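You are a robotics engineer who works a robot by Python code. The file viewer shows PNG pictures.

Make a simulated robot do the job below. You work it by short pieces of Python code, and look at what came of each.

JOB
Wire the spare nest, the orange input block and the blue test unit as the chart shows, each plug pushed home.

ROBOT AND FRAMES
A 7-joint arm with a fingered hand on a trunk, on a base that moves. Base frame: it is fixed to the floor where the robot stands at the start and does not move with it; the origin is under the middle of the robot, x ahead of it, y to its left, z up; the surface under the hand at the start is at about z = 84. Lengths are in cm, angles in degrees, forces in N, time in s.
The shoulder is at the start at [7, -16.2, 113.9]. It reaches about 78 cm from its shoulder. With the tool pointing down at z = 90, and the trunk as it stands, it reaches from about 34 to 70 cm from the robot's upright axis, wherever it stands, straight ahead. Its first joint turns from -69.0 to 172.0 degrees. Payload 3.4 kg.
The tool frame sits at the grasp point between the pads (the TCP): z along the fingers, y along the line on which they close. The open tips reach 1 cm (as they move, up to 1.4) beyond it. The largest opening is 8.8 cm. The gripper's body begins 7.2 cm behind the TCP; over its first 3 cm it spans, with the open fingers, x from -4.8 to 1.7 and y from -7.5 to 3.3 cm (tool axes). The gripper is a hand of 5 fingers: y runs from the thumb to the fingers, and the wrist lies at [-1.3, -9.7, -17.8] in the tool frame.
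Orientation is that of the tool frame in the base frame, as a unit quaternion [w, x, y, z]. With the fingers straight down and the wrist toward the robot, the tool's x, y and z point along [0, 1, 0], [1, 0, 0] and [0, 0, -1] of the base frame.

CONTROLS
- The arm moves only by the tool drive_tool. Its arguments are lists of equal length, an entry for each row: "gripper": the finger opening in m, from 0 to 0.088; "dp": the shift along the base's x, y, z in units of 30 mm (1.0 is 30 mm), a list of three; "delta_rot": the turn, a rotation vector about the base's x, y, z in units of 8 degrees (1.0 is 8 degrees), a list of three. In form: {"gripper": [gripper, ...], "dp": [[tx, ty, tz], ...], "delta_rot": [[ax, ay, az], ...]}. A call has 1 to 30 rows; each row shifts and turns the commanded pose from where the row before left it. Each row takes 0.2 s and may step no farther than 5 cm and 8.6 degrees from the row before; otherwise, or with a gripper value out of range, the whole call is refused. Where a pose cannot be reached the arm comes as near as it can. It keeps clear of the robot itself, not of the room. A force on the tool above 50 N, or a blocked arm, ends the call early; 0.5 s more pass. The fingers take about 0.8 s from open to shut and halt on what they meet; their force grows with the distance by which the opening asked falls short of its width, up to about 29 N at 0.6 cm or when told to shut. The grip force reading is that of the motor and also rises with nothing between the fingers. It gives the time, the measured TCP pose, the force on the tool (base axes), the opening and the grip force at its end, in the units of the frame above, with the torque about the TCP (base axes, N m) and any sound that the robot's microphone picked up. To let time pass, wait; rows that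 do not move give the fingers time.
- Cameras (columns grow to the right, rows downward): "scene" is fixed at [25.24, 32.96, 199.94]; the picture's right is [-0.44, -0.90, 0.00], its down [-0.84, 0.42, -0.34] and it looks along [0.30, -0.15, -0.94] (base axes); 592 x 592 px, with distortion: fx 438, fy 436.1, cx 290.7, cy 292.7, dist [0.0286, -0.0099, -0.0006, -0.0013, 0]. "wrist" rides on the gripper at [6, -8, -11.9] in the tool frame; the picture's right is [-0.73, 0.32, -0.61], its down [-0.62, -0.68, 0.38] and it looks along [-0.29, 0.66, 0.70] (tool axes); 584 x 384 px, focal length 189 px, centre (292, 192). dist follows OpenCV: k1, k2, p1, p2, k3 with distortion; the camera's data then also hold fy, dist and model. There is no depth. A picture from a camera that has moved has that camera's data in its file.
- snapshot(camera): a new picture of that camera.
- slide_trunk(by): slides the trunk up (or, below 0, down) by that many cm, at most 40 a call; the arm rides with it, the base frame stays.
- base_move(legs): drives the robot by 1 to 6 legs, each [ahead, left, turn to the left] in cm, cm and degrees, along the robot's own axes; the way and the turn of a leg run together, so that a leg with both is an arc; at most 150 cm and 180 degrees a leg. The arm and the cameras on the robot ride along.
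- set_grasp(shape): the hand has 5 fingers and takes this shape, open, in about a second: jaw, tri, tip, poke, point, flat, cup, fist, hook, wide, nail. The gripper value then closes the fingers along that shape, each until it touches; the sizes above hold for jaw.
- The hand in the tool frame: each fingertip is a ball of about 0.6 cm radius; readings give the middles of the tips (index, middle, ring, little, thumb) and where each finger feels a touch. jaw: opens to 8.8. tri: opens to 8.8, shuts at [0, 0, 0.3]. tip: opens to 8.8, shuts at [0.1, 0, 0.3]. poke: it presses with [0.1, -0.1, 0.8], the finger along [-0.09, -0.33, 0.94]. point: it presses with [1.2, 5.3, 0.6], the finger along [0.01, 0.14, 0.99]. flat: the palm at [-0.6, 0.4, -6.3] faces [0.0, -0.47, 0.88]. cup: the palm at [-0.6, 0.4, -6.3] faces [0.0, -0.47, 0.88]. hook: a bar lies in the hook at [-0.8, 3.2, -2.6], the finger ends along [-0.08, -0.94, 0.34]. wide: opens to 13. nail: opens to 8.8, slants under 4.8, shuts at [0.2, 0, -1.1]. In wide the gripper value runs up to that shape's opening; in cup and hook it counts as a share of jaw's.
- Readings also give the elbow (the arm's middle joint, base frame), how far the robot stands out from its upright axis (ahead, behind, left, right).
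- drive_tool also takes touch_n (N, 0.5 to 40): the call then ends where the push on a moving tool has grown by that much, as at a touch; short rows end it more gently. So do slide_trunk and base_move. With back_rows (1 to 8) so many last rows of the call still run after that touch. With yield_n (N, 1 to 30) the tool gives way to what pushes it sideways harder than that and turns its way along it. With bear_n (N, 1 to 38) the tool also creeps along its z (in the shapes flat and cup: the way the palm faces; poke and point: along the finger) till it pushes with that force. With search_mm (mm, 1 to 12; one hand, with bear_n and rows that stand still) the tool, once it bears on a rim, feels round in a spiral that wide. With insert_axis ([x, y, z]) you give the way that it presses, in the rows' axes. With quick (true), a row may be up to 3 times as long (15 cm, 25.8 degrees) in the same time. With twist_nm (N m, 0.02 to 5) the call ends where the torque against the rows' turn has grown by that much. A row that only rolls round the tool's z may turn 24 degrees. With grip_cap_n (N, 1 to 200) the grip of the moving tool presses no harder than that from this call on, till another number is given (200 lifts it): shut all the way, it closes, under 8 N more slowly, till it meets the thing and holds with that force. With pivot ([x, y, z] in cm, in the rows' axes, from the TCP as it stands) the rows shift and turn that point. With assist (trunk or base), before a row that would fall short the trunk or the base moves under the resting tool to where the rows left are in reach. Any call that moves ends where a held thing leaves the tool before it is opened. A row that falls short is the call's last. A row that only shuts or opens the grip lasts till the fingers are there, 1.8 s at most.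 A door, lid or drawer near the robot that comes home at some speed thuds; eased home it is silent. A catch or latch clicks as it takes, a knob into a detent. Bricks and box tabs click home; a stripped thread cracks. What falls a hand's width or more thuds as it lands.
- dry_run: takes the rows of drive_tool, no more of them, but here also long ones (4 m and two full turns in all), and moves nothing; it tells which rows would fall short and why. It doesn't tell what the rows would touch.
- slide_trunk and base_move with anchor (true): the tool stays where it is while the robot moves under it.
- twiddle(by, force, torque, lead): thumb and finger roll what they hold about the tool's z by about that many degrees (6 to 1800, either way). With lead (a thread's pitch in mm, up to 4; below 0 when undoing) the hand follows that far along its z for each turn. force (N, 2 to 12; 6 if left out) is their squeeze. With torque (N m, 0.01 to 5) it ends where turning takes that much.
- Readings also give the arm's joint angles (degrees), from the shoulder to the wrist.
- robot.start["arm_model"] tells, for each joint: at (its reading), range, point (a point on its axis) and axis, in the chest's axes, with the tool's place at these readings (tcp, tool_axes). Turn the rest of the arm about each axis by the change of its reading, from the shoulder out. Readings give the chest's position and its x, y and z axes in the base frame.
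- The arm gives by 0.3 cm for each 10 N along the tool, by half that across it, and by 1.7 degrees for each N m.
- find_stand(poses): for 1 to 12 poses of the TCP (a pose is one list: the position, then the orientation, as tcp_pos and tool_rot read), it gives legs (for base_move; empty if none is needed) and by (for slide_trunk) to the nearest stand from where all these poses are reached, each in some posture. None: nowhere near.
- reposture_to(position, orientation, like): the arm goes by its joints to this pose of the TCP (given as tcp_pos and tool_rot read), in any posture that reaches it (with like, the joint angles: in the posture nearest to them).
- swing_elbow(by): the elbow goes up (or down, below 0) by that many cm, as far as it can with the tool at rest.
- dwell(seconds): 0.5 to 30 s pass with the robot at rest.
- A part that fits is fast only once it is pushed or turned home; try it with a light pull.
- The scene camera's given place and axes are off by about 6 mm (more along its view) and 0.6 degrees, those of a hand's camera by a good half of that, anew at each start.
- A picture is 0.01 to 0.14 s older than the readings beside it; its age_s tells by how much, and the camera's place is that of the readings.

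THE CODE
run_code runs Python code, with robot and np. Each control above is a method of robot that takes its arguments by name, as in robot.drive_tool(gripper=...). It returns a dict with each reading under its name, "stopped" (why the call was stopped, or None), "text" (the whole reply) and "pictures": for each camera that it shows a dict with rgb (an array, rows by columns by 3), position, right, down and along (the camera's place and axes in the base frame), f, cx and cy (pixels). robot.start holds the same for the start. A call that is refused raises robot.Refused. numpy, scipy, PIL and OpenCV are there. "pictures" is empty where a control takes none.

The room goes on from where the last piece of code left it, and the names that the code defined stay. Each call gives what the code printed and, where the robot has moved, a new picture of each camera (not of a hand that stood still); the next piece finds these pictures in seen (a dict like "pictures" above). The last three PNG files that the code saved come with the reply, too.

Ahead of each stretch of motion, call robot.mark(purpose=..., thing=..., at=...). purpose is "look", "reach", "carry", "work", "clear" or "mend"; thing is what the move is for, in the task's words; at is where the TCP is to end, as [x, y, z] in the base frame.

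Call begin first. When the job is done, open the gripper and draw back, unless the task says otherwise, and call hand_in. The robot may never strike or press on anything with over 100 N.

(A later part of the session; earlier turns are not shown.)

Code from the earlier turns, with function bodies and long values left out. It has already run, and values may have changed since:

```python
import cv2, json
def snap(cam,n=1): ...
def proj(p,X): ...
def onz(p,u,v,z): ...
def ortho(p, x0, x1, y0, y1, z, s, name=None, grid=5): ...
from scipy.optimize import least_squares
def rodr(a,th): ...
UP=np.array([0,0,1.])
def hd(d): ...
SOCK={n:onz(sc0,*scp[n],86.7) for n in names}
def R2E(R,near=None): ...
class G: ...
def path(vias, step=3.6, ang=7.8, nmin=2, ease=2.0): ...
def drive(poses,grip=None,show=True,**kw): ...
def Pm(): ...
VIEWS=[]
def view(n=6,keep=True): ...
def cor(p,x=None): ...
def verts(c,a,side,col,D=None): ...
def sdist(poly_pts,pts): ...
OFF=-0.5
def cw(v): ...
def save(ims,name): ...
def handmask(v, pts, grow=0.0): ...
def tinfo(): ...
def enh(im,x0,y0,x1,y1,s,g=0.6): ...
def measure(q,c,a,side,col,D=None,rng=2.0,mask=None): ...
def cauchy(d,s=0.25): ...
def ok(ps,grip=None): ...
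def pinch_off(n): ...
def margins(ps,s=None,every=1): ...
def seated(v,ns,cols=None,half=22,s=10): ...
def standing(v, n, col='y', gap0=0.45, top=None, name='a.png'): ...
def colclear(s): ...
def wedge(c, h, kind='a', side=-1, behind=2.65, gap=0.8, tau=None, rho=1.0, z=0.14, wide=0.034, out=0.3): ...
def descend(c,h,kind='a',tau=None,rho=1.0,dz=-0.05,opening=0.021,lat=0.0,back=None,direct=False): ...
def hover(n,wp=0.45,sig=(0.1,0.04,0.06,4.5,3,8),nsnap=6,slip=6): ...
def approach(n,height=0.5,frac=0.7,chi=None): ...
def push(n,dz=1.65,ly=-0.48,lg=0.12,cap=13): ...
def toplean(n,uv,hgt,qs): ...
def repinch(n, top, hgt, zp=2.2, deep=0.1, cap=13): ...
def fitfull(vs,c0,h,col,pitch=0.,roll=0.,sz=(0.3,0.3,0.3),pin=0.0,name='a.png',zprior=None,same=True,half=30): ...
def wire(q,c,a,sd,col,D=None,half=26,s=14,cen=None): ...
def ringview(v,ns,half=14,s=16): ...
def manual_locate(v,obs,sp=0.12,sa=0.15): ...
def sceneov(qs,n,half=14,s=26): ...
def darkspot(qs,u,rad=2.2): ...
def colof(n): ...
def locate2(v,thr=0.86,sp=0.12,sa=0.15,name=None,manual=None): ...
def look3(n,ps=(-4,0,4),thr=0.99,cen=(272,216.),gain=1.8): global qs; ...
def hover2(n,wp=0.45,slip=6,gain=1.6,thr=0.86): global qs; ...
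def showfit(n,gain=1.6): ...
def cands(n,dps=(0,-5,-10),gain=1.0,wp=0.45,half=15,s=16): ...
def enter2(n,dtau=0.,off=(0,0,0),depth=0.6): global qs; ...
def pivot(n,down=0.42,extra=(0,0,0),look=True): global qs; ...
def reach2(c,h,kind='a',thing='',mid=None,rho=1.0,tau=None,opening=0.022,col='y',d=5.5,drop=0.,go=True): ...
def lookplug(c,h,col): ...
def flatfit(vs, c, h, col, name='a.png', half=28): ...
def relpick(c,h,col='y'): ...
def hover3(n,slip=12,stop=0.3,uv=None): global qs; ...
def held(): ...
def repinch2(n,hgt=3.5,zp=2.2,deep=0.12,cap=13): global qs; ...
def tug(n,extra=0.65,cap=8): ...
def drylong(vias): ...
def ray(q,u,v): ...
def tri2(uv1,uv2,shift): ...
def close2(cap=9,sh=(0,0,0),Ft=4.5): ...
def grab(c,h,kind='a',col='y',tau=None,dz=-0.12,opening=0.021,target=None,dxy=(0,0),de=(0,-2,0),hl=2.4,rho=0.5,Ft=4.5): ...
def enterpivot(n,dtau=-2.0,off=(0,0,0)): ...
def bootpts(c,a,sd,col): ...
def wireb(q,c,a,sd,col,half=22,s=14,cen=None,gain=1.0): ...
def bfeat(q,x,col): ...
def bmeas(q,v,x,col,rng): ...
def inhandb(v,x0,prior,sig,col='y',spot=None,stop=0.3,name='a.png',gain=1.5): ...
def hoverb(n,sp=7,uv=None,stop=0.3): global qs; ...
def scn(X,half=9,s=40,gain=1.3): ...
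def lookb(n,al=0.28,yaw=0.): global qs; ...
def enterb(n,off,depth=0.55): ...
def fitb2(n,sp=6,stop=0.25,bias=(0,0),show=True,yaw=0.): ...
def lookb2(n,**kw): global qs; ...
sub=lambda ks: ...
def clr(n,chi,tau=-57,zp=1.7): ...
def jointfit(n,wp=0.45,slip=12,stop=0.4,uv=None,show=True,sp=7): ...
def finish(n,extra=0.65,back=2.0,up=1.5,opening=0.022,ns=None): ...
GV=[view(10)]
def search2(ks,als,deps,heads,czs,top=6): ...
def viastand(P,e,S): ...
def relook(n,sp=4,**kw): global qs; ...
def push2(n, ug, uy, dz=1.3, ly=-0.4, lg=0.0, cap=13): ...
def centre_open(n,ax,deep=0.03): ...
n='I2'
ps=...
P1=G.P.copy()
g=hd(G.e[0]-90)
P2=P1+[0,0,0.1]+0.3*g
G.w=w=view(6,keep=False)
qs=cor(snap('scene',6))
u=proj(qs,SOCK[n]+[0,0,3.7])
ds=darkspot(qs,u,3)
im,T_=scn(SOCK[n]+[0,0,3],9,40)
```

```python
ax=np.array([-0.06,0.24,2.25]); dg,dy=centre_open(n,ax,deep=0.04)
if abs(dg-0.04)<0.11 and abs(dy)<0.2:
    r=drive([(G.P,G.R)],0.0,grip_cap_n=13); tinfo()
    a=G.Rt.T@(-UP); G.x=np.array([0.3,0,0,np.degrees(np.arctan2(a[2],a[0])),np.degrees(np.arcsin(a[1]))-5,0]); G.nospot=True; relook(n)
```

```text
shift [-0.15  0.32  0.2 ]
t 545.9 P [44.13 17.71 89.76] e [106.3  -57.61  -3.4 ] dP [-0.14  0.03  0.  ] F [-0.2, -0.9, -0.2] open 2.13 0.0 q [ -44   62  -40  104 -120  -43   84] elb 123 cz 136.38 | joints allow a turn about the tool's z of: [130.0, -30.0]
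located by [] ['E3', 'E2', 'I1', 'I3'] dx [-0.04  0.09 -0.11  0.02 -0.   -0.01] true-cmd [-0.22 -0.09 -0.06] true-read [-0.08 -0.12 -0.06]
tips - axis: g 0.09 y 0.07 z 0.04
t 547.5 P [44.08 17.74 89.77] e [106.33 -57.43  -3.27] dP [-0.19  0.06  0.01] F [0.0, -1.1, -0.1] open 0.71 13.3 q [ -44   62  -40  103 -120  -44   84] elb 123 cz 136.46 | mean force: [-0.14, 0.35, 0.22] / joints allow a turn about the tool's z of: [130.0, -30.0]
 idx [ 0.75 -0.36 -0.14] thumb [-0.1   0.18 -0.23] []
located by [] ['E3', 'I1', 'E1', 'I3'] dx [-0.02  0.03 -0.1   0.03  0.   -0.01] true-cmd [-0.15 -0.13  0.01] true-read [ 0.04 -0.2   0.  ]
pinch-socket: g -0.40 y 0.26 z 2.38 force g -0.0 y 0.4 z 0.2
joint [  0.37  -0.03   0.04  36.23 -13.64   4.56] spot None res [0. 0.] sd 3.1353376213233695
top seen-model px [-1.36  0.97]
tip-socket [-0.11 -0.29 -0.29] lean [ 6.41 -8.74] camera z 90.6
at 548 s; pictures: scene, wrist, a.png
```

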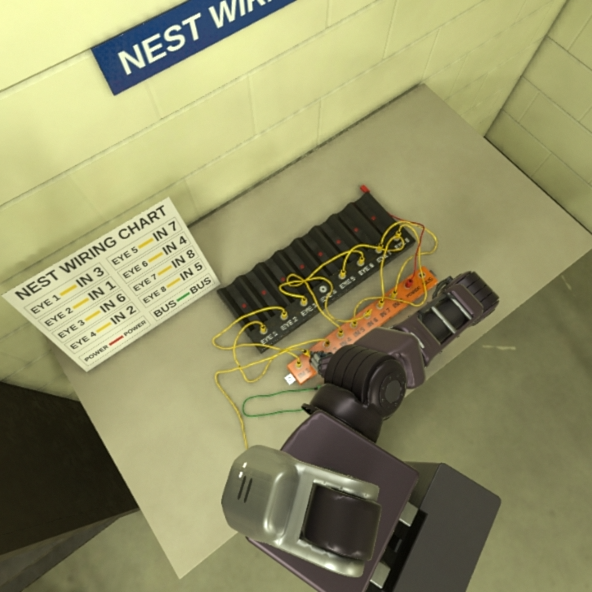

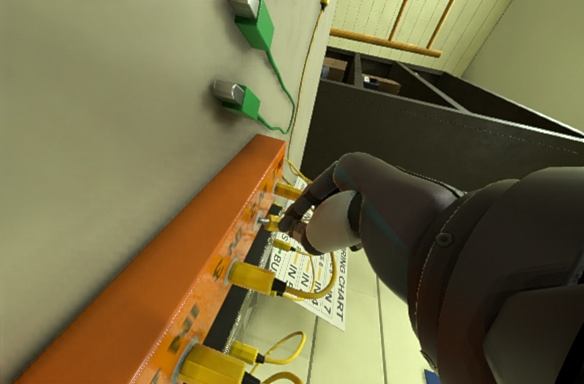

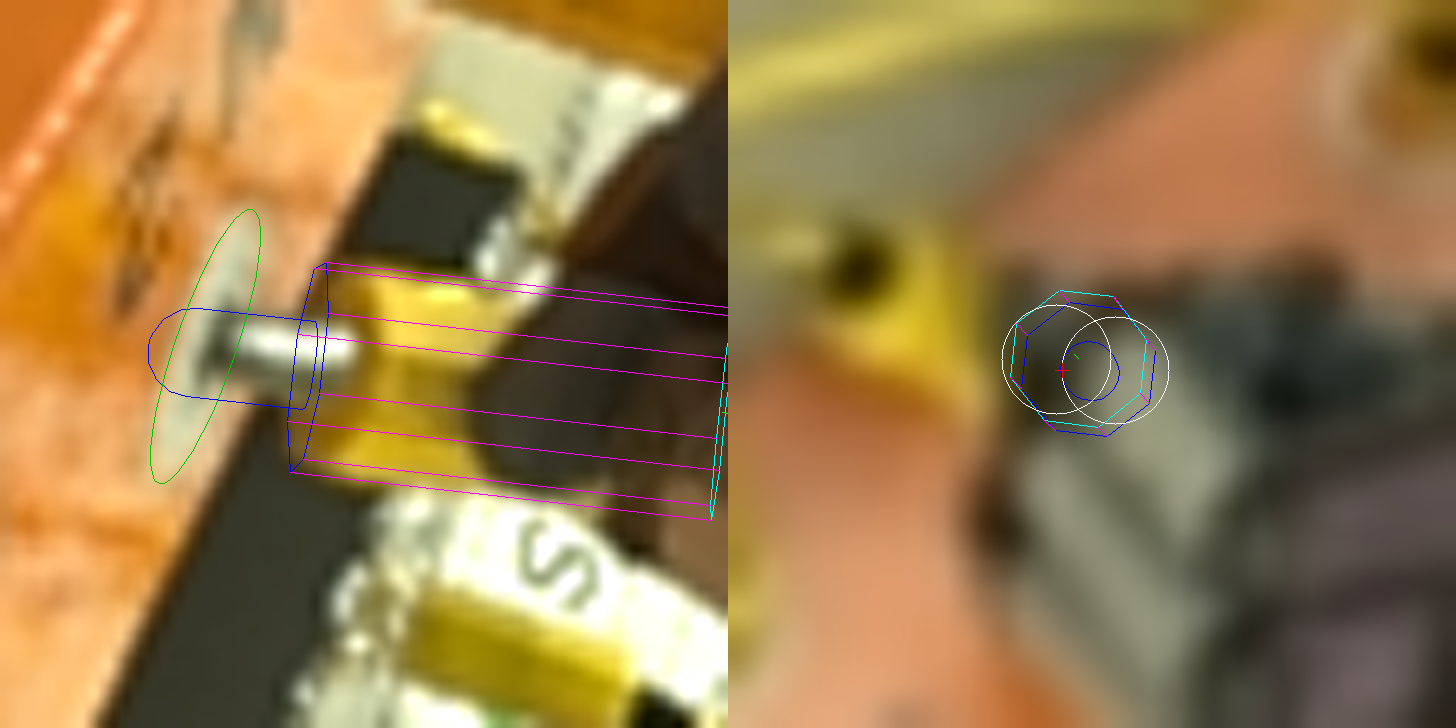

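```python
G.w=w=view(10,keep=False); locate2(w); qs=cor(snap('scene',10)); q=cw(w)
u=proj(qs,SOCK[n]+[1.7,1.3,2.9]); ds=darkspot(qs,u,3); print(ds,[np.round(onz(qs,ds[0],ds[1],SOCK[n][2]+z)-SOCK[n],2) for z in(2.5,3,3.5)])
def mkp(x):
    up=hd(x[4])*np.sin(np.radians(x[3]))+UP*np.cos(np.radians(x[3])); s0=hd(x[4]+90)
    return SOCK[n]+x[:3]+up*(1.03+1.325),-up,rodr(up,np.radians(x[5]))@s0
best=[]
for hh in(32,42):
  x=np.array([-0.05,-0.05,-0.12,32,hh,10.]); pr=x.copy()
  for rng in(3,2.2,1.5,1.1):
    M=measure(q,*mkp(x),'y',None,rng,lambda p:handmask(w,p,0.1)); s=0.25 if rng<2 else .8
    def f(x):
        c,a,sd=mkp(x); return np.concatenate([M[1]*cauchy(sdist(proj(q,verts(c,a,sd,'y'))+OFF,M[0]),s)/0.3*0.6,(x-pr)/[0.12,0.12,0.12,15,20,20],(proj(qs,c-a*1.68)-ds)/0.25])
    o=least_squares(f,x,x_scale=[1,1,1,30,30,30]); x=o.x
  print(x,o.cost); best.append((o.cost,x))
x=min(best,key=lambda b:b[0])[1]; c,a,sd=mkp(x); print('centre',c-SOCK[n],'axis',a); XP=x
im,T_=scn(c,10,36); cv2.polylines(im,[cv2.convexHull(T_(verts(c,a,sd,'y')))],True,(255,0,255),1); cv2.drawMarker(im,tuple(int(t) for t in T_(SOCK[n])),(0,0,255),cv2.MARKER_CROSS,15,1)
save([wire(q,c,a,sd,'y',half=24,s=15,cen=np.array([275,222.])),im],'a.png')
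save([enh(w['rgb'],230,150,370,330,5,0.8),enh(qs['rgb'],260,320,350,400,11,0.9)],'b.png')
```

```text
located by [] ['E3', 'I1', 'E1', 'I3'] dx [-0.02  0.03 -0.1   0.03  0.   -0.01] true-cmd [-0.15 -0.14  0.01] true-read [ 0.04 -0.2   0.  ]
[305.06 351.44] [array([1.34, 1.69, 2.5 ]), array([1.25, 1.75, 3.  ]), array([1.16, 1.81, 3.5 ])]
[-0.09 -0.07 -0.19 34.31 56.07  6.9 ] 5.686314560681903
[-0.08 -0.06 -0.16 33.98 56.86 47.37] 8.402727689535533
centre [0.65 1.03 1.75] axis [-0.31 -0.47 -0.83]
at 548 s; pictures: a.png, b.png
```

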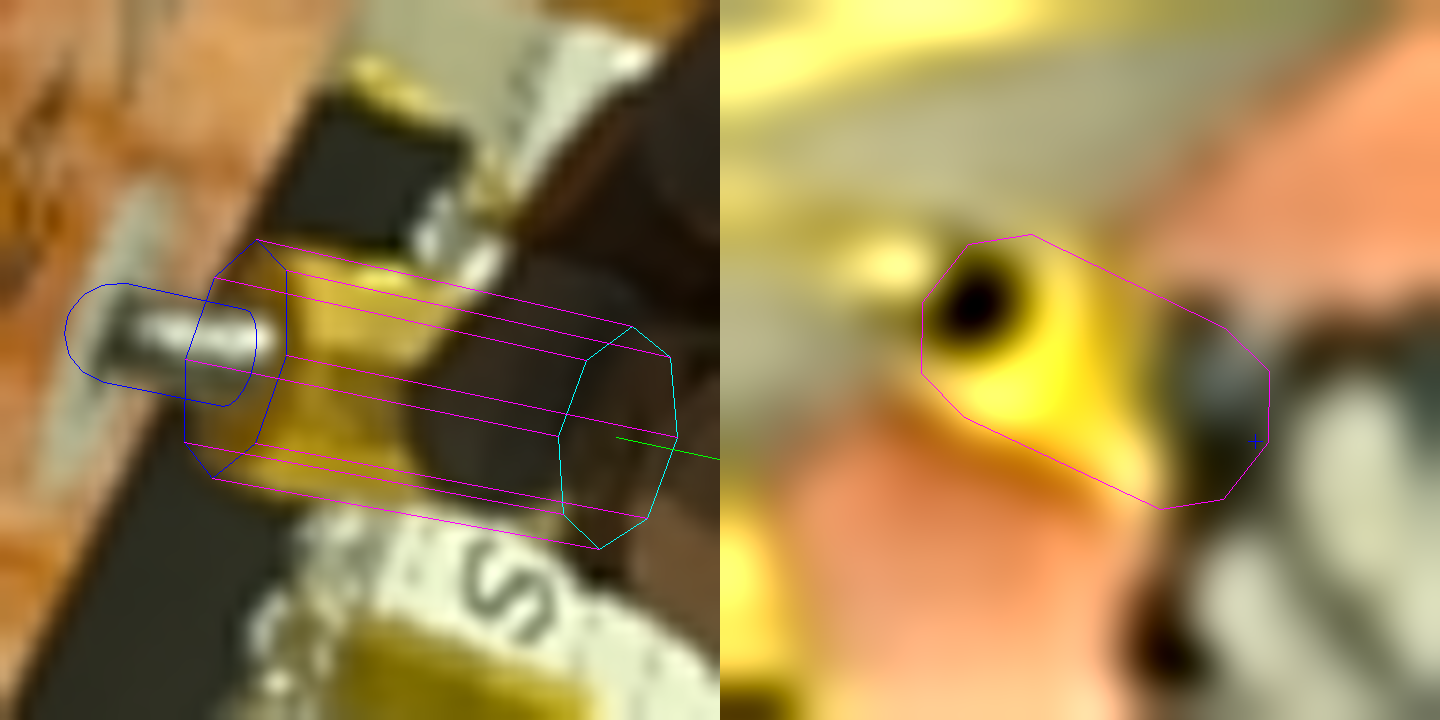

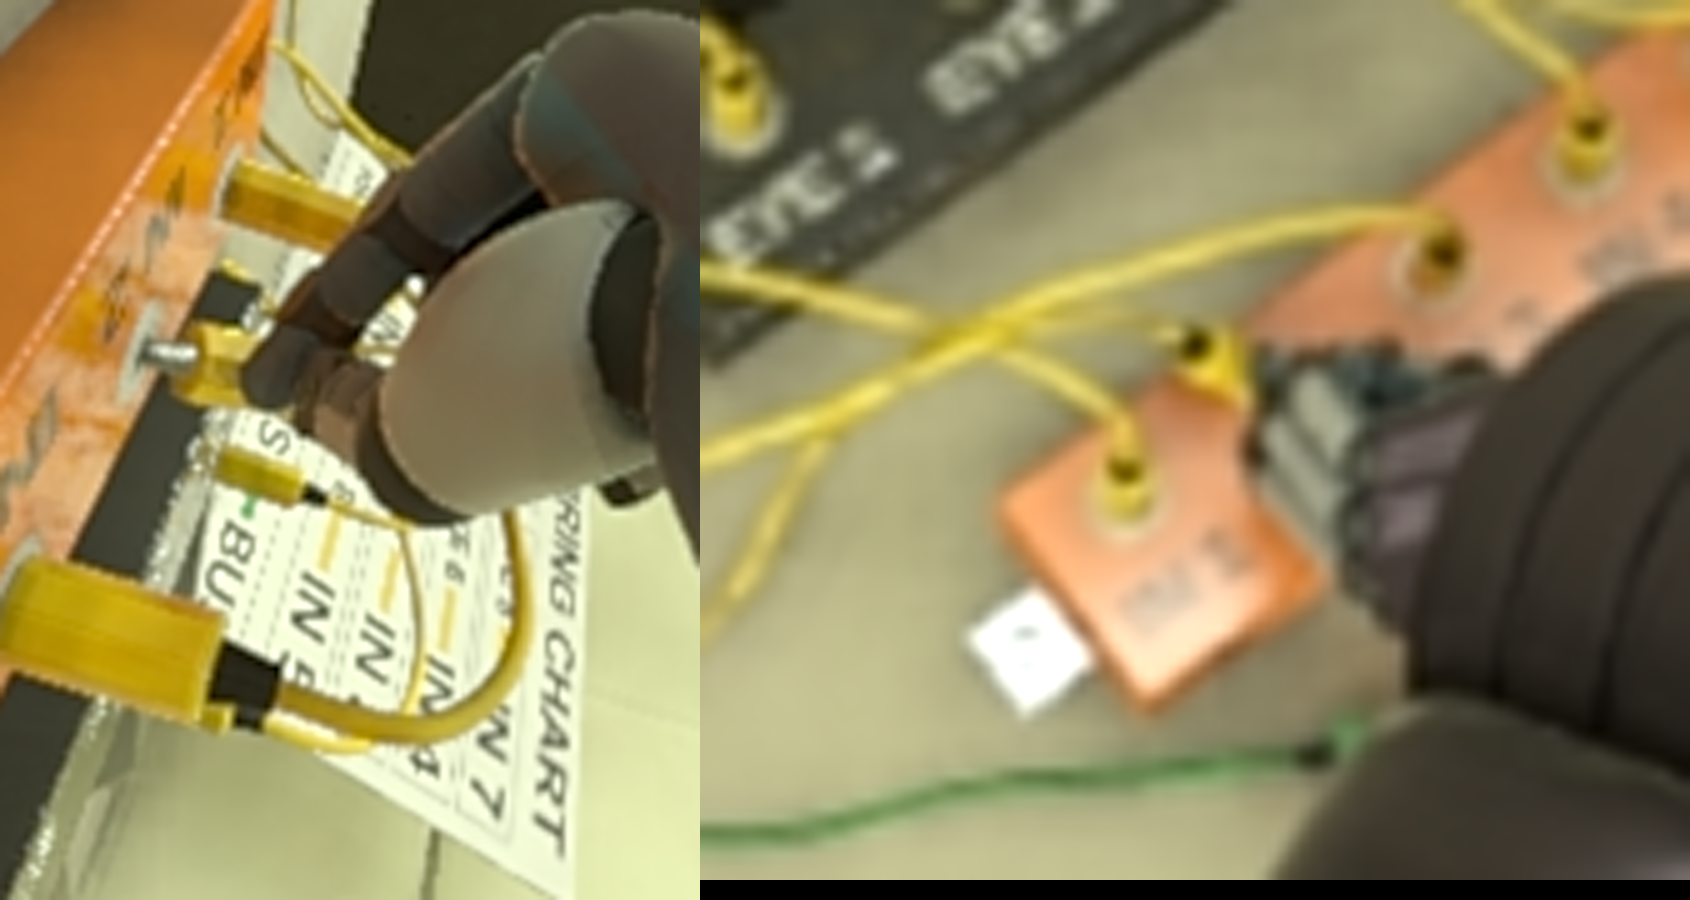

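```python
c,a,sd=mkp(XP); c=c-0.1*a; up=-a
axr=np.cross(UP,up); ang=np.arcsin(np.linalg.norm(axr)); axr/=np.linalg.norm(axr); dR=rodr(axr,ang*0.92)
R0=G.R.copy(); E0=G.e.copy(); Rt1=dR@G.Rt; R1=dR@G.R; e1=R2E(R1,G.e[0]); MID=np.array([0.04,-0.06,0.28])
Pt1=c+0.28*up-Rt1@MID; nrm=Rt1[:,2]-(Rt1[:,2]@a)*a; nrm/=np.linalg.norm(nrm)
P1=Pt1-1.0*nrm-(G.Pt-G.P); print(G.P,P1,e1,'n dir',nrm)
ps=path([(P1,e1)],step=0.8,ang=6,ease=1.5); print(margins(ps).round())
for P,R in ps: print(np.round(P+R@np.array([0,1.75,0.3])-SOCK[n],1),np.round(P+R@np.array([0,-1.85,0.3])-SOCK[n],1))
if ok(ps,0.024):
    robot.mark(purpose='mend',thing='yellow lead plug tipped at IN 2',at=Pt1.tolist())
    r=drive(ps,0.024); tinfo()
    def leanfit(XP,name='a.png'):
        global qs
        G.w=w=view(8,keep=False); locate2(w); qs=cor(snap('scene',8)); q=cw(w); x=XP.copy(); pr=x.copy()
        c,a,sd=mkp(x); ds=darkspot(qs,proj(qs,c-a*1.68),2.5)
        for rng in(3,2.2,1.5,1.1):
            M=measure(q,*mkp(x),'y',None,rng,lambda p:handmask(w,p,0.1)); s=0.25 if rng<2 else .8
            def f(x):
                c,a,sd=mkp(x); o=[M[1]*cauchy(sdist(proj(q,verts(c,a,sd,'y'))+OFF,M[0]),s)/0.3*0.6,(x-pr)/[0.1,0.1,0.1,4,6,20]]
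                if ds is not None and G.usespot: o.append((proj(qs,c-a*1.68)-ds)/0.3)
                return np.concatenate(o)
            o=least_squares(f,x,x_scale=[1,1,1,30,30,30]); x=o.x
        c,a,sd=mkp(x); print(x,o.cost,'centre',c-SOCK[n],ds)
        m=G.Pt+G.Rt@MID; Y=G.Rt[:,1]; nrm=np.cross(a,Y); nrm/=np.linalg.norm(nrm); d=c-m; print('plug rel tips: along %.2f y %.2f n %.2f'%(d@a,d@Y,d@nrm))
        im,T_=scn(c,10,36); cv2.polylines(im,[cv2.convexHull(T_(verts(c,a,sd,'y')))],True,(255,0,255),1)
        save([wire(q,c,a,sd,'y',half=24,s=15,cen=np.round(proj(q,c))),im],name); return x
    G.usespot=False; X2=leanfit(XP+[0.03,0.05,0.08,0,0,0])
```

```text
[44.27 17.68 89.76] [44.18 18.49 89.95] [109.21 -32.8   16.48] n dir [ 0.86  0.22 -0.45]
[33. 34. 30. 26. 22. 19. 18.]
[-0.3  2.2  2.4] [ 0.8 -1.2  2.3]
[-0.3  2.3  2.4] [ 0.7 -1.1  2.4]
[-0.3  2.5  2.3] [ 0.7 -1.   2.6]
[-0.4  2.6  2.2] [ 0.7 -0.8  2.7]
[-0.4  2.7  2.1] [ 0.7 -0.7  2.8]
[-0.5  2.7  2. ] [ 0.7 -0.5  3. ]
[-0.5  2.8  2. ] [ 0.7 -0.5  3. ]
7 rows: every row is in reach
t 549.5 P [44.03 18.61 89.99] e [109.2  -32.62  16.44] dP [-0.15  0.12  0.04] F [-1.0, -0.4, 0.7] open 2.28 0.0 q [-34  72 -44 126 -32 -32  12] elb 126 cz 136.4 | joints allow a turn about the tool's z of: [140.0, -80.0]
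 idx [0.02 1.81 0.36] thumb [-0.04 -1.83  0.21] []
located by [] ['I4', 'E2'] dx [ 0.06  0.04  0.1  -0.05  0.02  0.03] true-cmd [-0.11  0.16  0.08] true-read [0.04 0.04 0.04]
[-0.1  -0.   -0.15 35.61 59.74 -9.11] 6.77061023449436 centre [0.59 1.18 1.77] [305.06 353.31]
plug rel tips: along 0.53 y -0.07 n 0.89
at 550 s; pictures: scene, wrist, a.png
```

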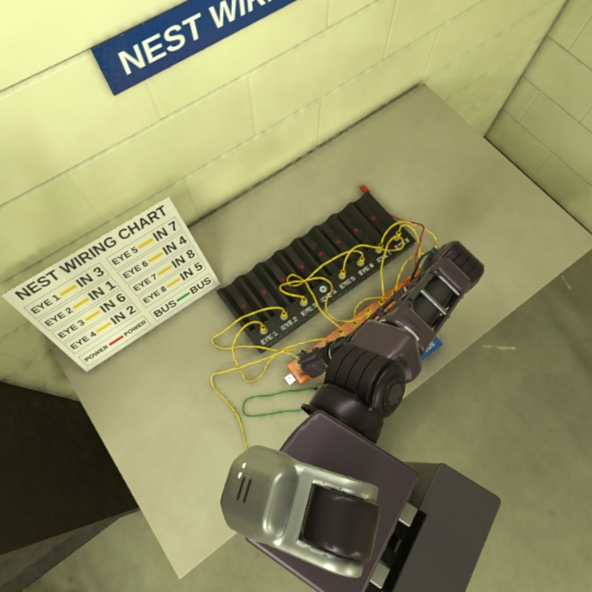

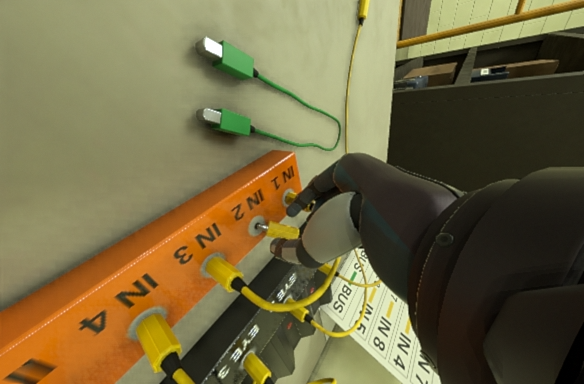

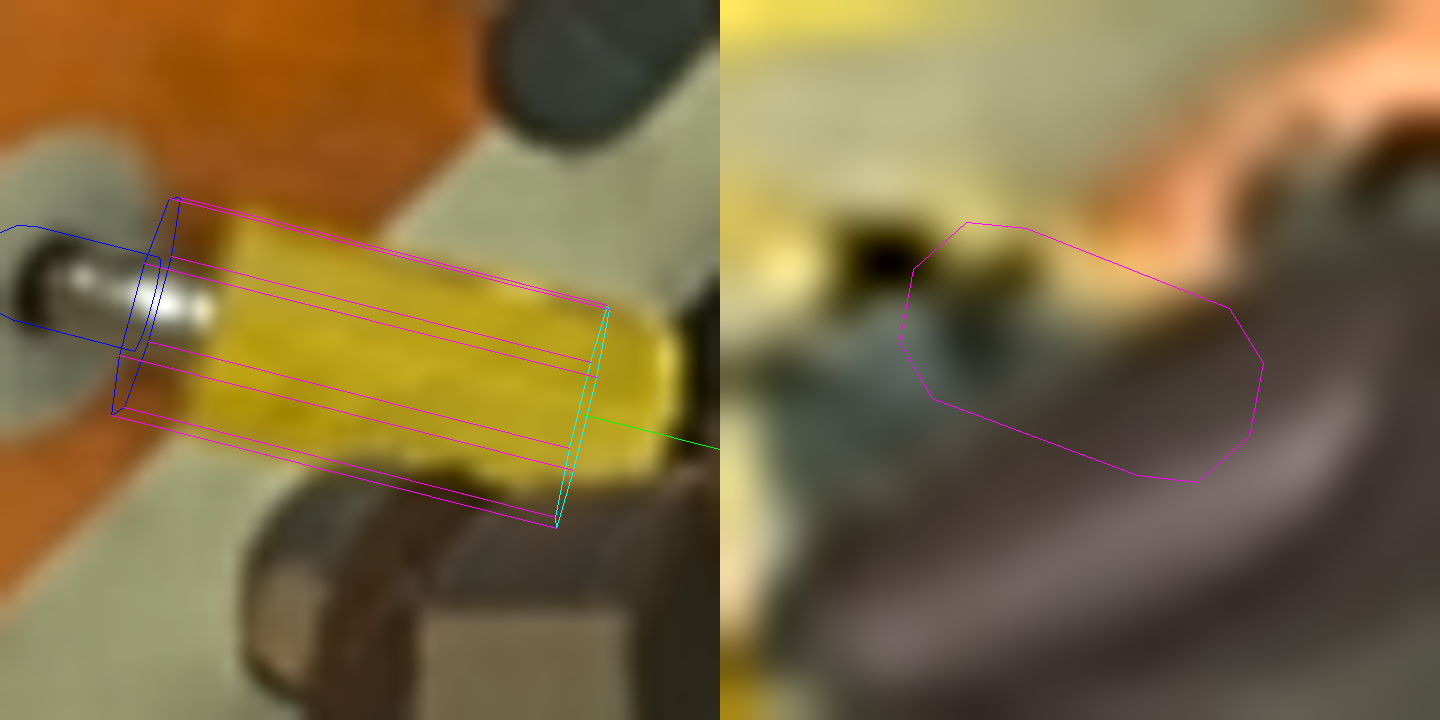

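```python
w=G.w; q=cw(w); x0,y0=240,205; S=20
im=enh(w['rgb'],x0,y0,x0+70,y0+45,S,0.9).copy(); t=np.linspace(0,2*np.pi,40)
for r_ in(0.33,0.92): cv2.polylines(im,[np.round((proj(q,SOCK[n]+r_*np.c_[np.cos(t),np.sin(t),0*t])-[x0,y0])*S).astype(np.int32)],True,(0,200,0),1)
save([im],'a.png'); save(seated(w,['I1','I3','I4','E2'],half=30,s=6),'b.png')
im,T_=scn(SOCK[n]+[1,1.5,2],14,30); cv2.drawMarker(im,tuple(int(t) for t in T_(SOCK[n])),(0,0,255),cv2.MARKER_CROSS,15,1); cv2.drawMarker(im,tuple(int(t) for t in T_(SOCK[n]+[1.25,1.75,3])),(255,0,0),cv2.MARKER_CROSS,15,1); save([im],'c.png'); print(OFF)
```

```text
-0.5
at 550 s; pictures: a.png, b.png, c.png
```

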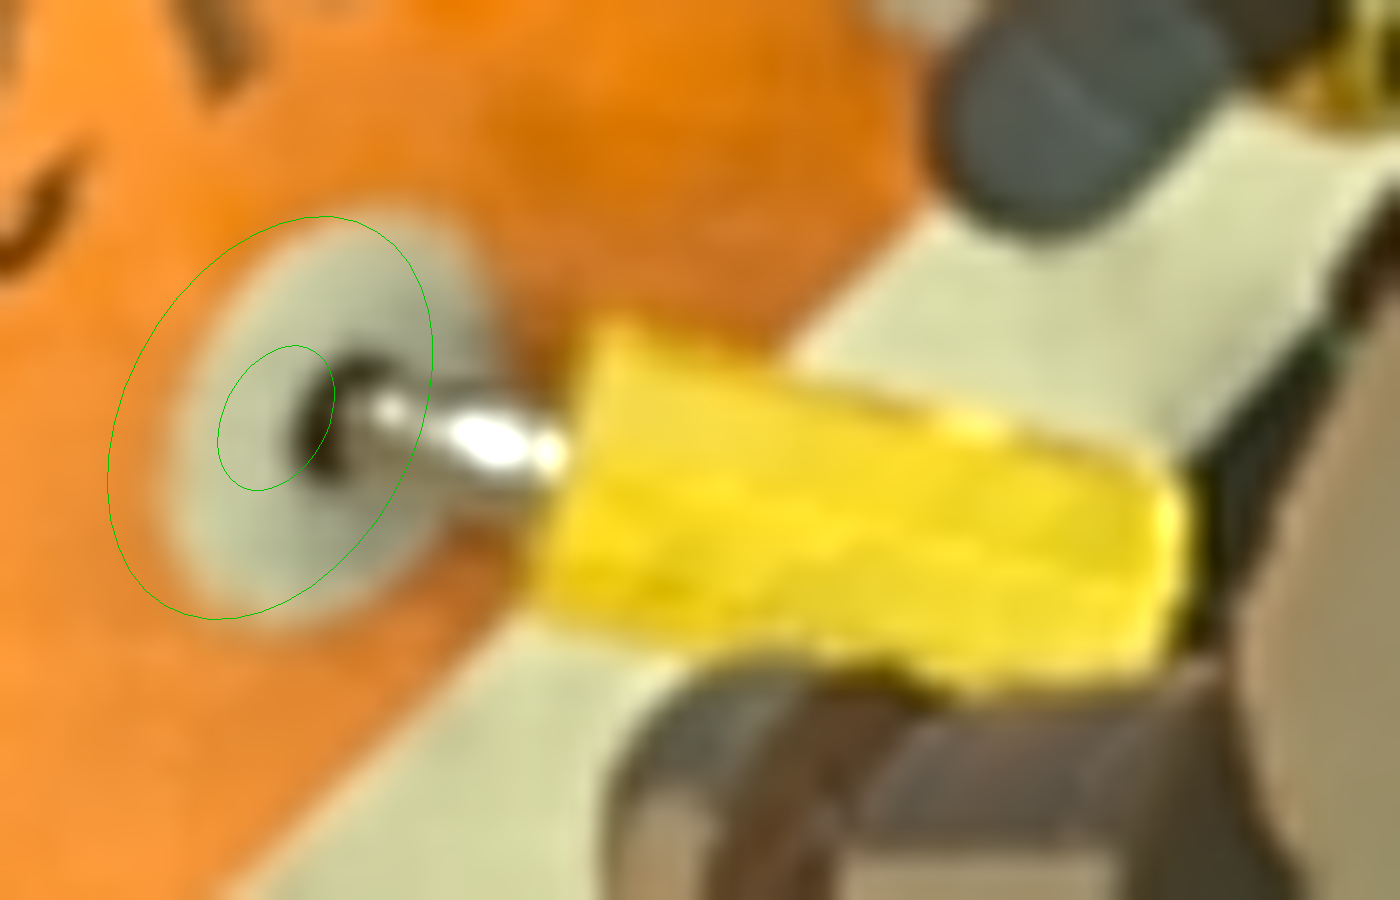

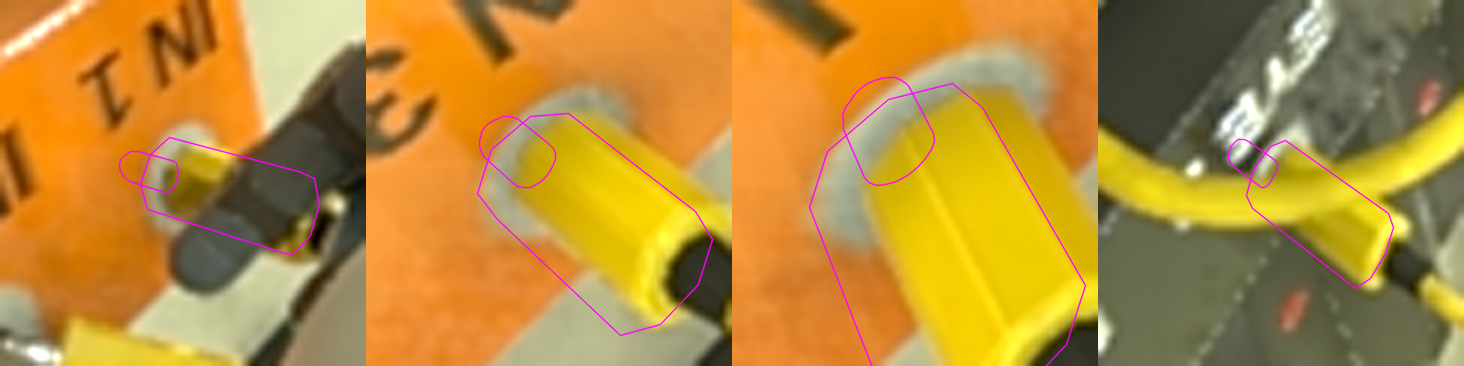

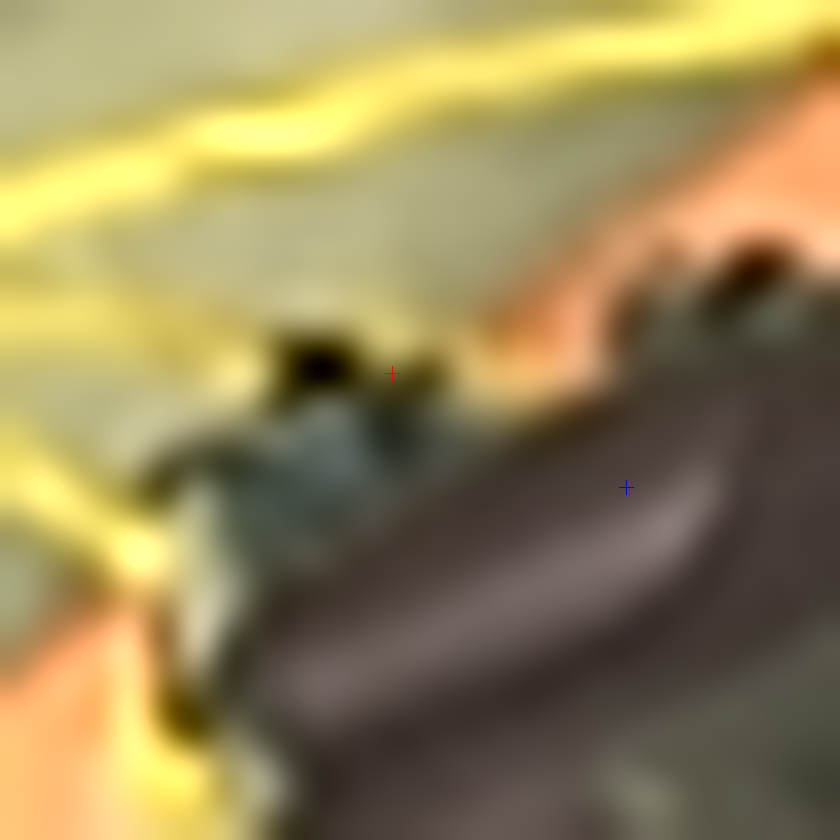

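```python
locate2(w,manual={'I2':np.array([256.75,226.0])},sp=0.2,sa=0.2); q=cw(w)
u0=np.round(proj(qs,SOCK[n]+[1,1.5,2])); ds=u0-14+np.array([322,368])/30; print(ds,darkspot(qs,ds,1.5))
PTS=np.array([[600,312],[530,615],[1165,462],[1192,530],[1175,640],[850,385],[700,655],[560,460]])/20+[240,205]
x=np.array([0.0,0.0,-0.1,45,56,10.]); pr=x.copy()
def f(x):
    c,a,sd=mkp(x); return np.concatenate([sdist(proj(q,verts(c,a,sd,'y')),PTS)/0.35,(x-pr)/[0.15,0.15,0.08,15,15,20],(proj(qs,c-a*1.72)-ds)/0.35,(proj(q,c+a*2.35)-(np.array([328,425])/20+[240,205]))/0.7])
o=least_squares(f,x,x_scale=[1,1,1,30,30,30]); x=o.x; c,a,sd=mkp(x); print(x,o.cost,'centre',c-SOCK[n]); XP=x
m=G.Pt+G.Rt@MID; Y=G.Rt[:,1]; nrm=np.cross(a,Y); nrm/=np.linalg.norm(nrm); d=c-m; print('plug rel tips: along %.2f y %.2f n %.2f'%(d@a,d@Y,d@nrm),'a in tool',G.Rt.T@a)
im,T_=scn(c,10,36); cv2.polylines(im,[cv2.convexHull(T_(verts(c,a,sd,'y')))],True,(255,0,255),1)
save([wire(q,c,a,sd,'y',half=28,s=13,cen=np.round(proj(q,c))),im],'a.png'); save(seated(w,['I1','I3','I4','E2'],half=30,s=6),'b.png')
```

```text
located by ['I2'] ['I4', 'E2', 'I3'] dx [-0.14  0.01 -0.15  0.06 -0.03 -0.05] true-cmd [-0.28 -0.12  0.05] true-read [-0.14 -0.25  0.01]
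[302.73 351.27] [302.81 351.56]
[-0.06 -0.01  0.1  43.17 57.85 21.65] 13.653765749619609 centre [0.8  1.36 1.81]
plug rel tips: along -0.03 y 0.20 n 1.29 a in tool [ 0.89 -0.21  0.4 ]
at 550 s; pictures: a.png, b.png
```

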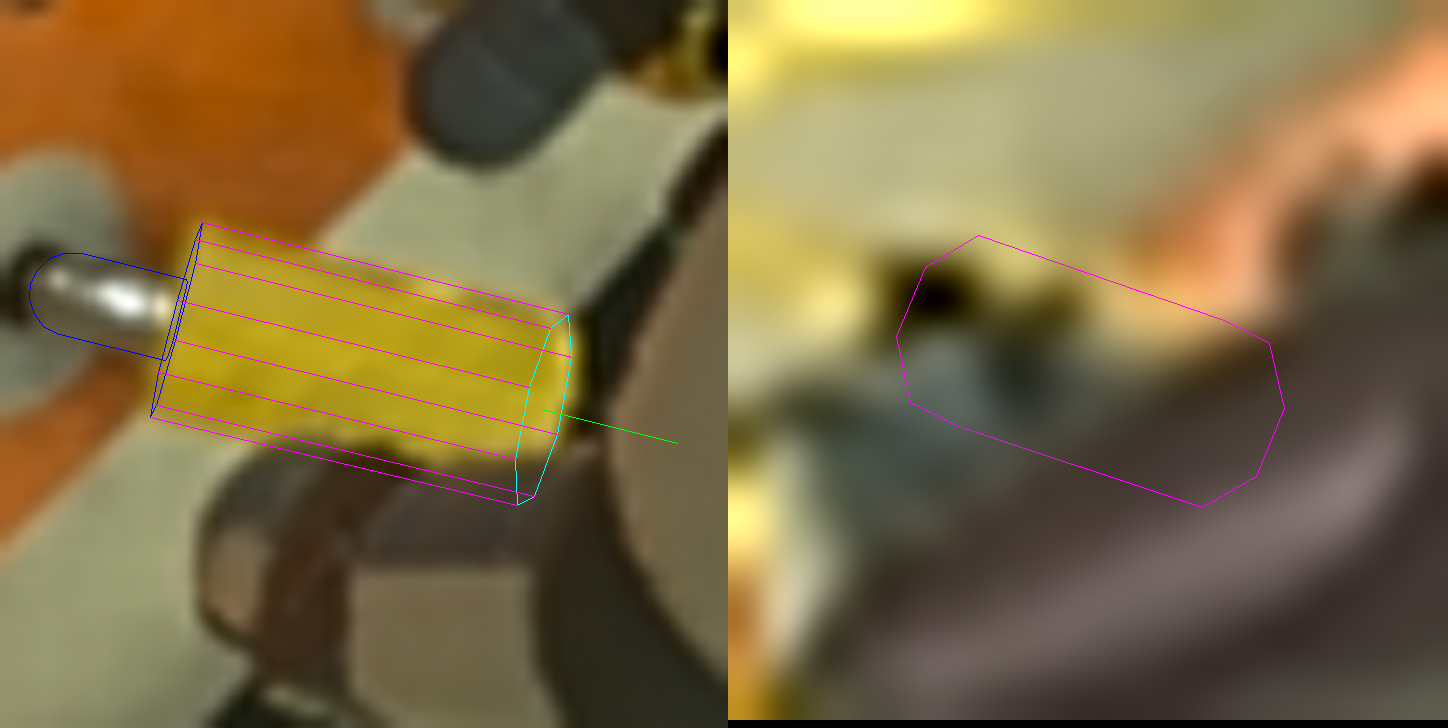

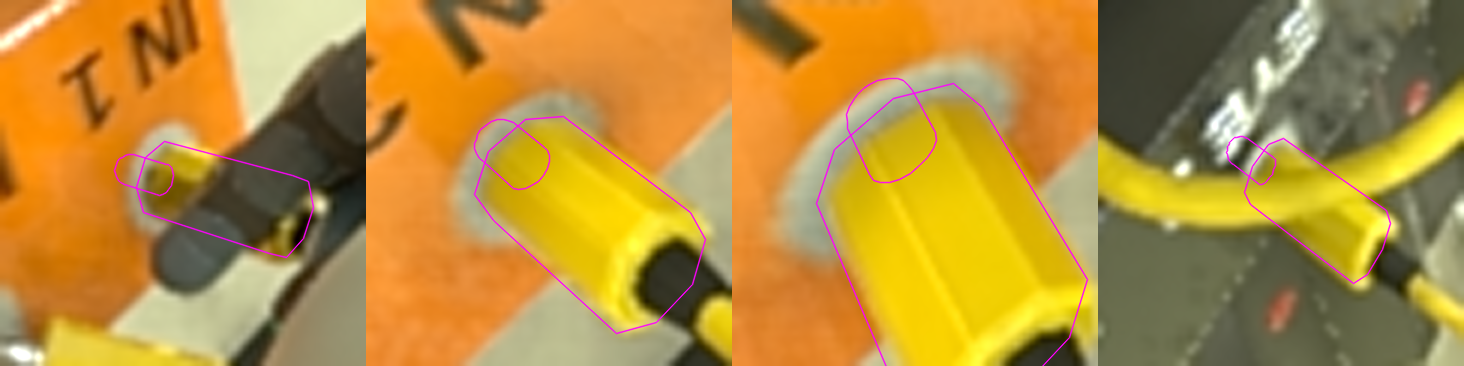

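```python
a_t=np.array([np.cos(np.radians(30)),np.sin(np.radians(-4)),np.sin(np.radians(30))]); a_t/=np.linalg.norm(a_t)
aw=G.Rt@a_t; axr=np.cross(aw,a); ang=np.arcsin(np.linalg.norm(axr)); dR=rodr(axr/np.linalg.norm(axr),ang); print(np.degrees(ang))
Rt1=dR@G.Rt; e1=R2E(dR@G.R,G.e[0]); Y=Rt1[:,1]; nrm=np.cross(a,Y); nrm/=np.linalg.norm(nrm)
Pt1=c-0.22*a+0.07*nrm+0.03*Y-Rt1@MID; P1=Pt1-(G.Pt-G.P); print(P1-G.P,e1)
ps=path([(P1,e1)],step=0.5,ang=4,ease=1.5); print(margins(ps).round(), [np.round(ps[-1][0]+ps[-1][1]@np.array([0,s_,0.3])-SOCK[n],1) for s_ in(1.8,-1.85)])
if ok(ps,0.024):
    r=drive(ps,0.024); tinfo()
    G.w=w=view(8,keep=False); w['dx']=G.w_dx=np.array(VIEWS[-1]['dx'])*0; qs=cor(snap('scene',8))
    save([enh(w['rgb'],240,195,320,250,16,0.9)],'a.png')
```

```text
9.778074474100192
[ 1.16  0.54 -0.64] [113.26 -25.83  23.56]
[18. 17. 17. 17. 17.] [array([0.6, 3.2, 1.1]), array([1.9, 0.2, 2.6])]
5 rows: every row is in reach
t 551.2 P [44.78 19.05 89.65] e [113.57 -25.78  23.3 ] dP [-0.56  0.02  0.33] F [-3.7, -4.5, 7.5] open 2.47 0.0 q [-18  72 -54 128  -6 -40  -9] elb 125 cz 136.5 | touch: [[-0.29, 2.76, -1.04], [-1.37, 2.68, -2.06], -, -, -] / joints allow a turn about the tool's z of: [140.0, -120.0]
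 idx [0.14 1.48 0.28] touch [-0.29  2.76 -1.04] rel [-0.43  1.28 -1.32] down -0.76; thumb [-0.04 -1.83  0.21] [1]
at 552 s; pictures: scene, wrist, a.png
```

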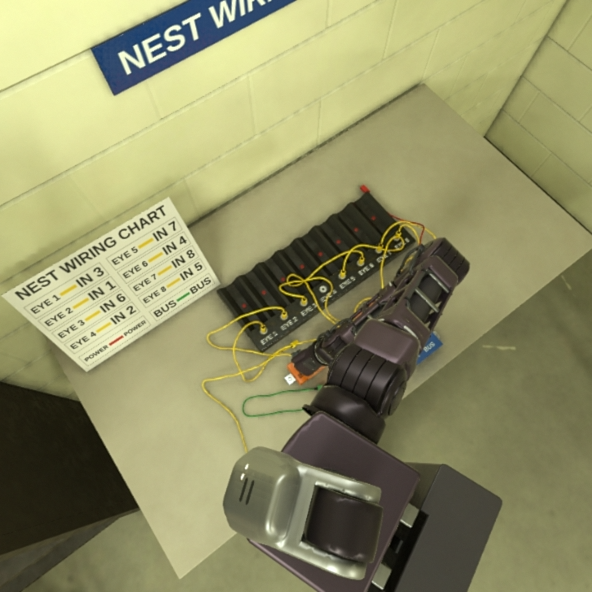

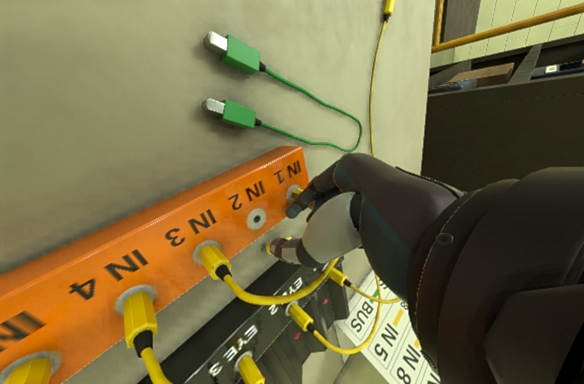

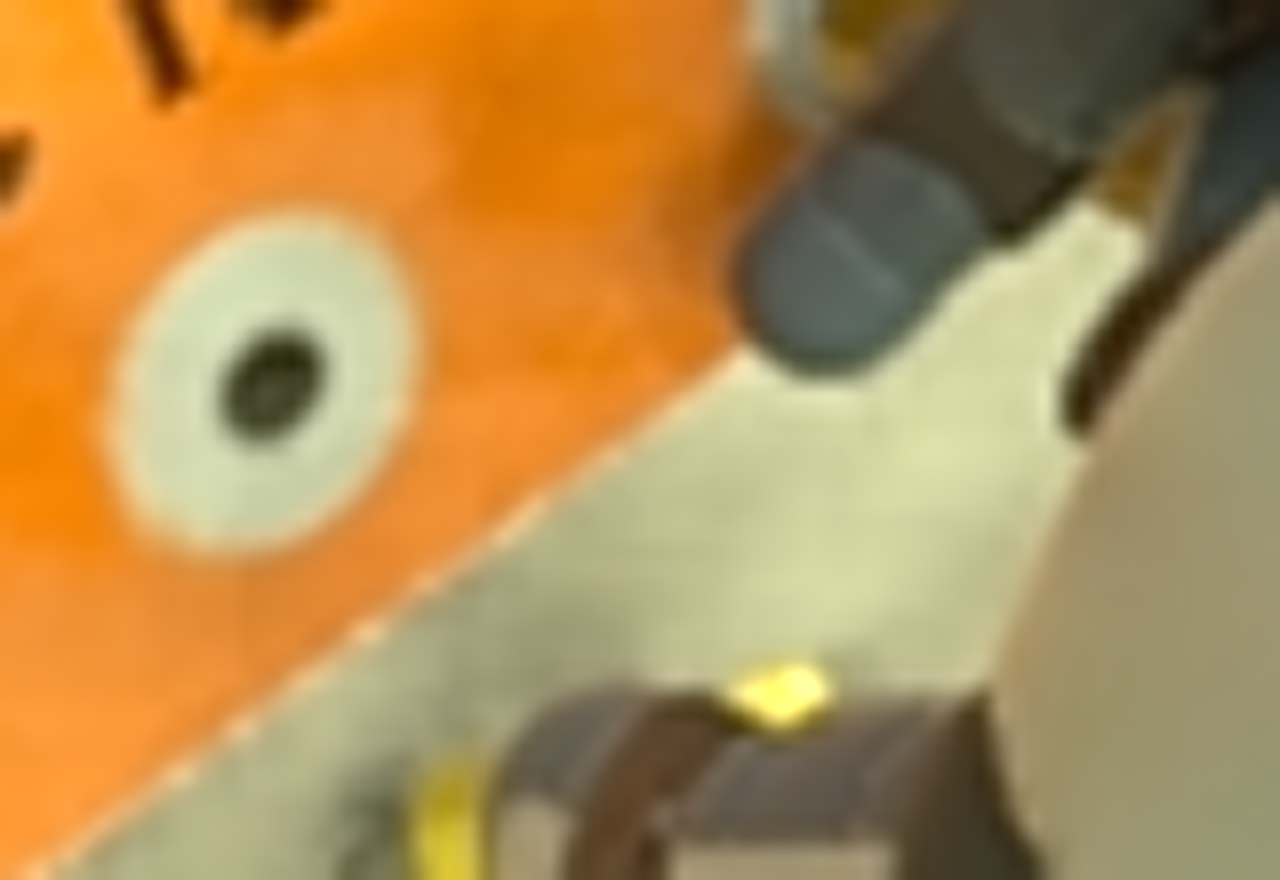

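```python
P0=G.P.copy(); e0=G.e.copy(); Pe=np.array([42.0,17.0,96.0])
ps=path([(P0+[-1.2,-0.7,0.8],e0+[-1,-2,-4]),(Pe,np.array([116,-18,6.]))],step=2.0); print(margins(ps).round())
if ok(ps,0.022):
    robot.mark(purpose='mend',thing='yellow lead plug fallen behind the orange block',at=Pe.tolist())
    r=drive(ps,0.022); tinfo()
    G.w=w=view(8); locate2(w); qs=cor(snap('scene',8)); q=cw(w)
    save([ortho(q,38,62,5,35,84.76,28,grid=2),ortho(qs,38,62,5,35,84.76,28,grid=2)],'a.png'); save([enh(w['rgb'],0,0,584,384,2,0.8)],'b.png'); save(seated(w,['I1','I3','I4','E2'],half=30,s=6),'c.png')
```

```text
[17. 16. 14. 12. 11. 11.]
6 rows: every row is in reach
t 553.8 P [41.96 17.01 95.95] e [115.95 -18.08   5.75] dP [-0.04  0.01 -0.05] F [0.0, 0.1, 0.6] open 2.03 0.0 q [-39  95 -42 134 -47 -16  48] elb 136 cz 136.43 | joints allow a turn about the tool's z of: [170.0, 0.0]
 idx [-0.03  1.65  0.31] thumb [ 0.   -1.81  0.27] []
located by ['I2'] ['I4', 'E2', 'I1', 'E1', 'I3'] dx [-0.06  0.07 -0.09  0.02 -0.06 -0.08] true-cmd [-0.17 -0.1  -0.11] true-read [-0.13 -0.11 -0.06]
at 554 s; pictures: scene, wrist, a.png, b.png, c.png
```

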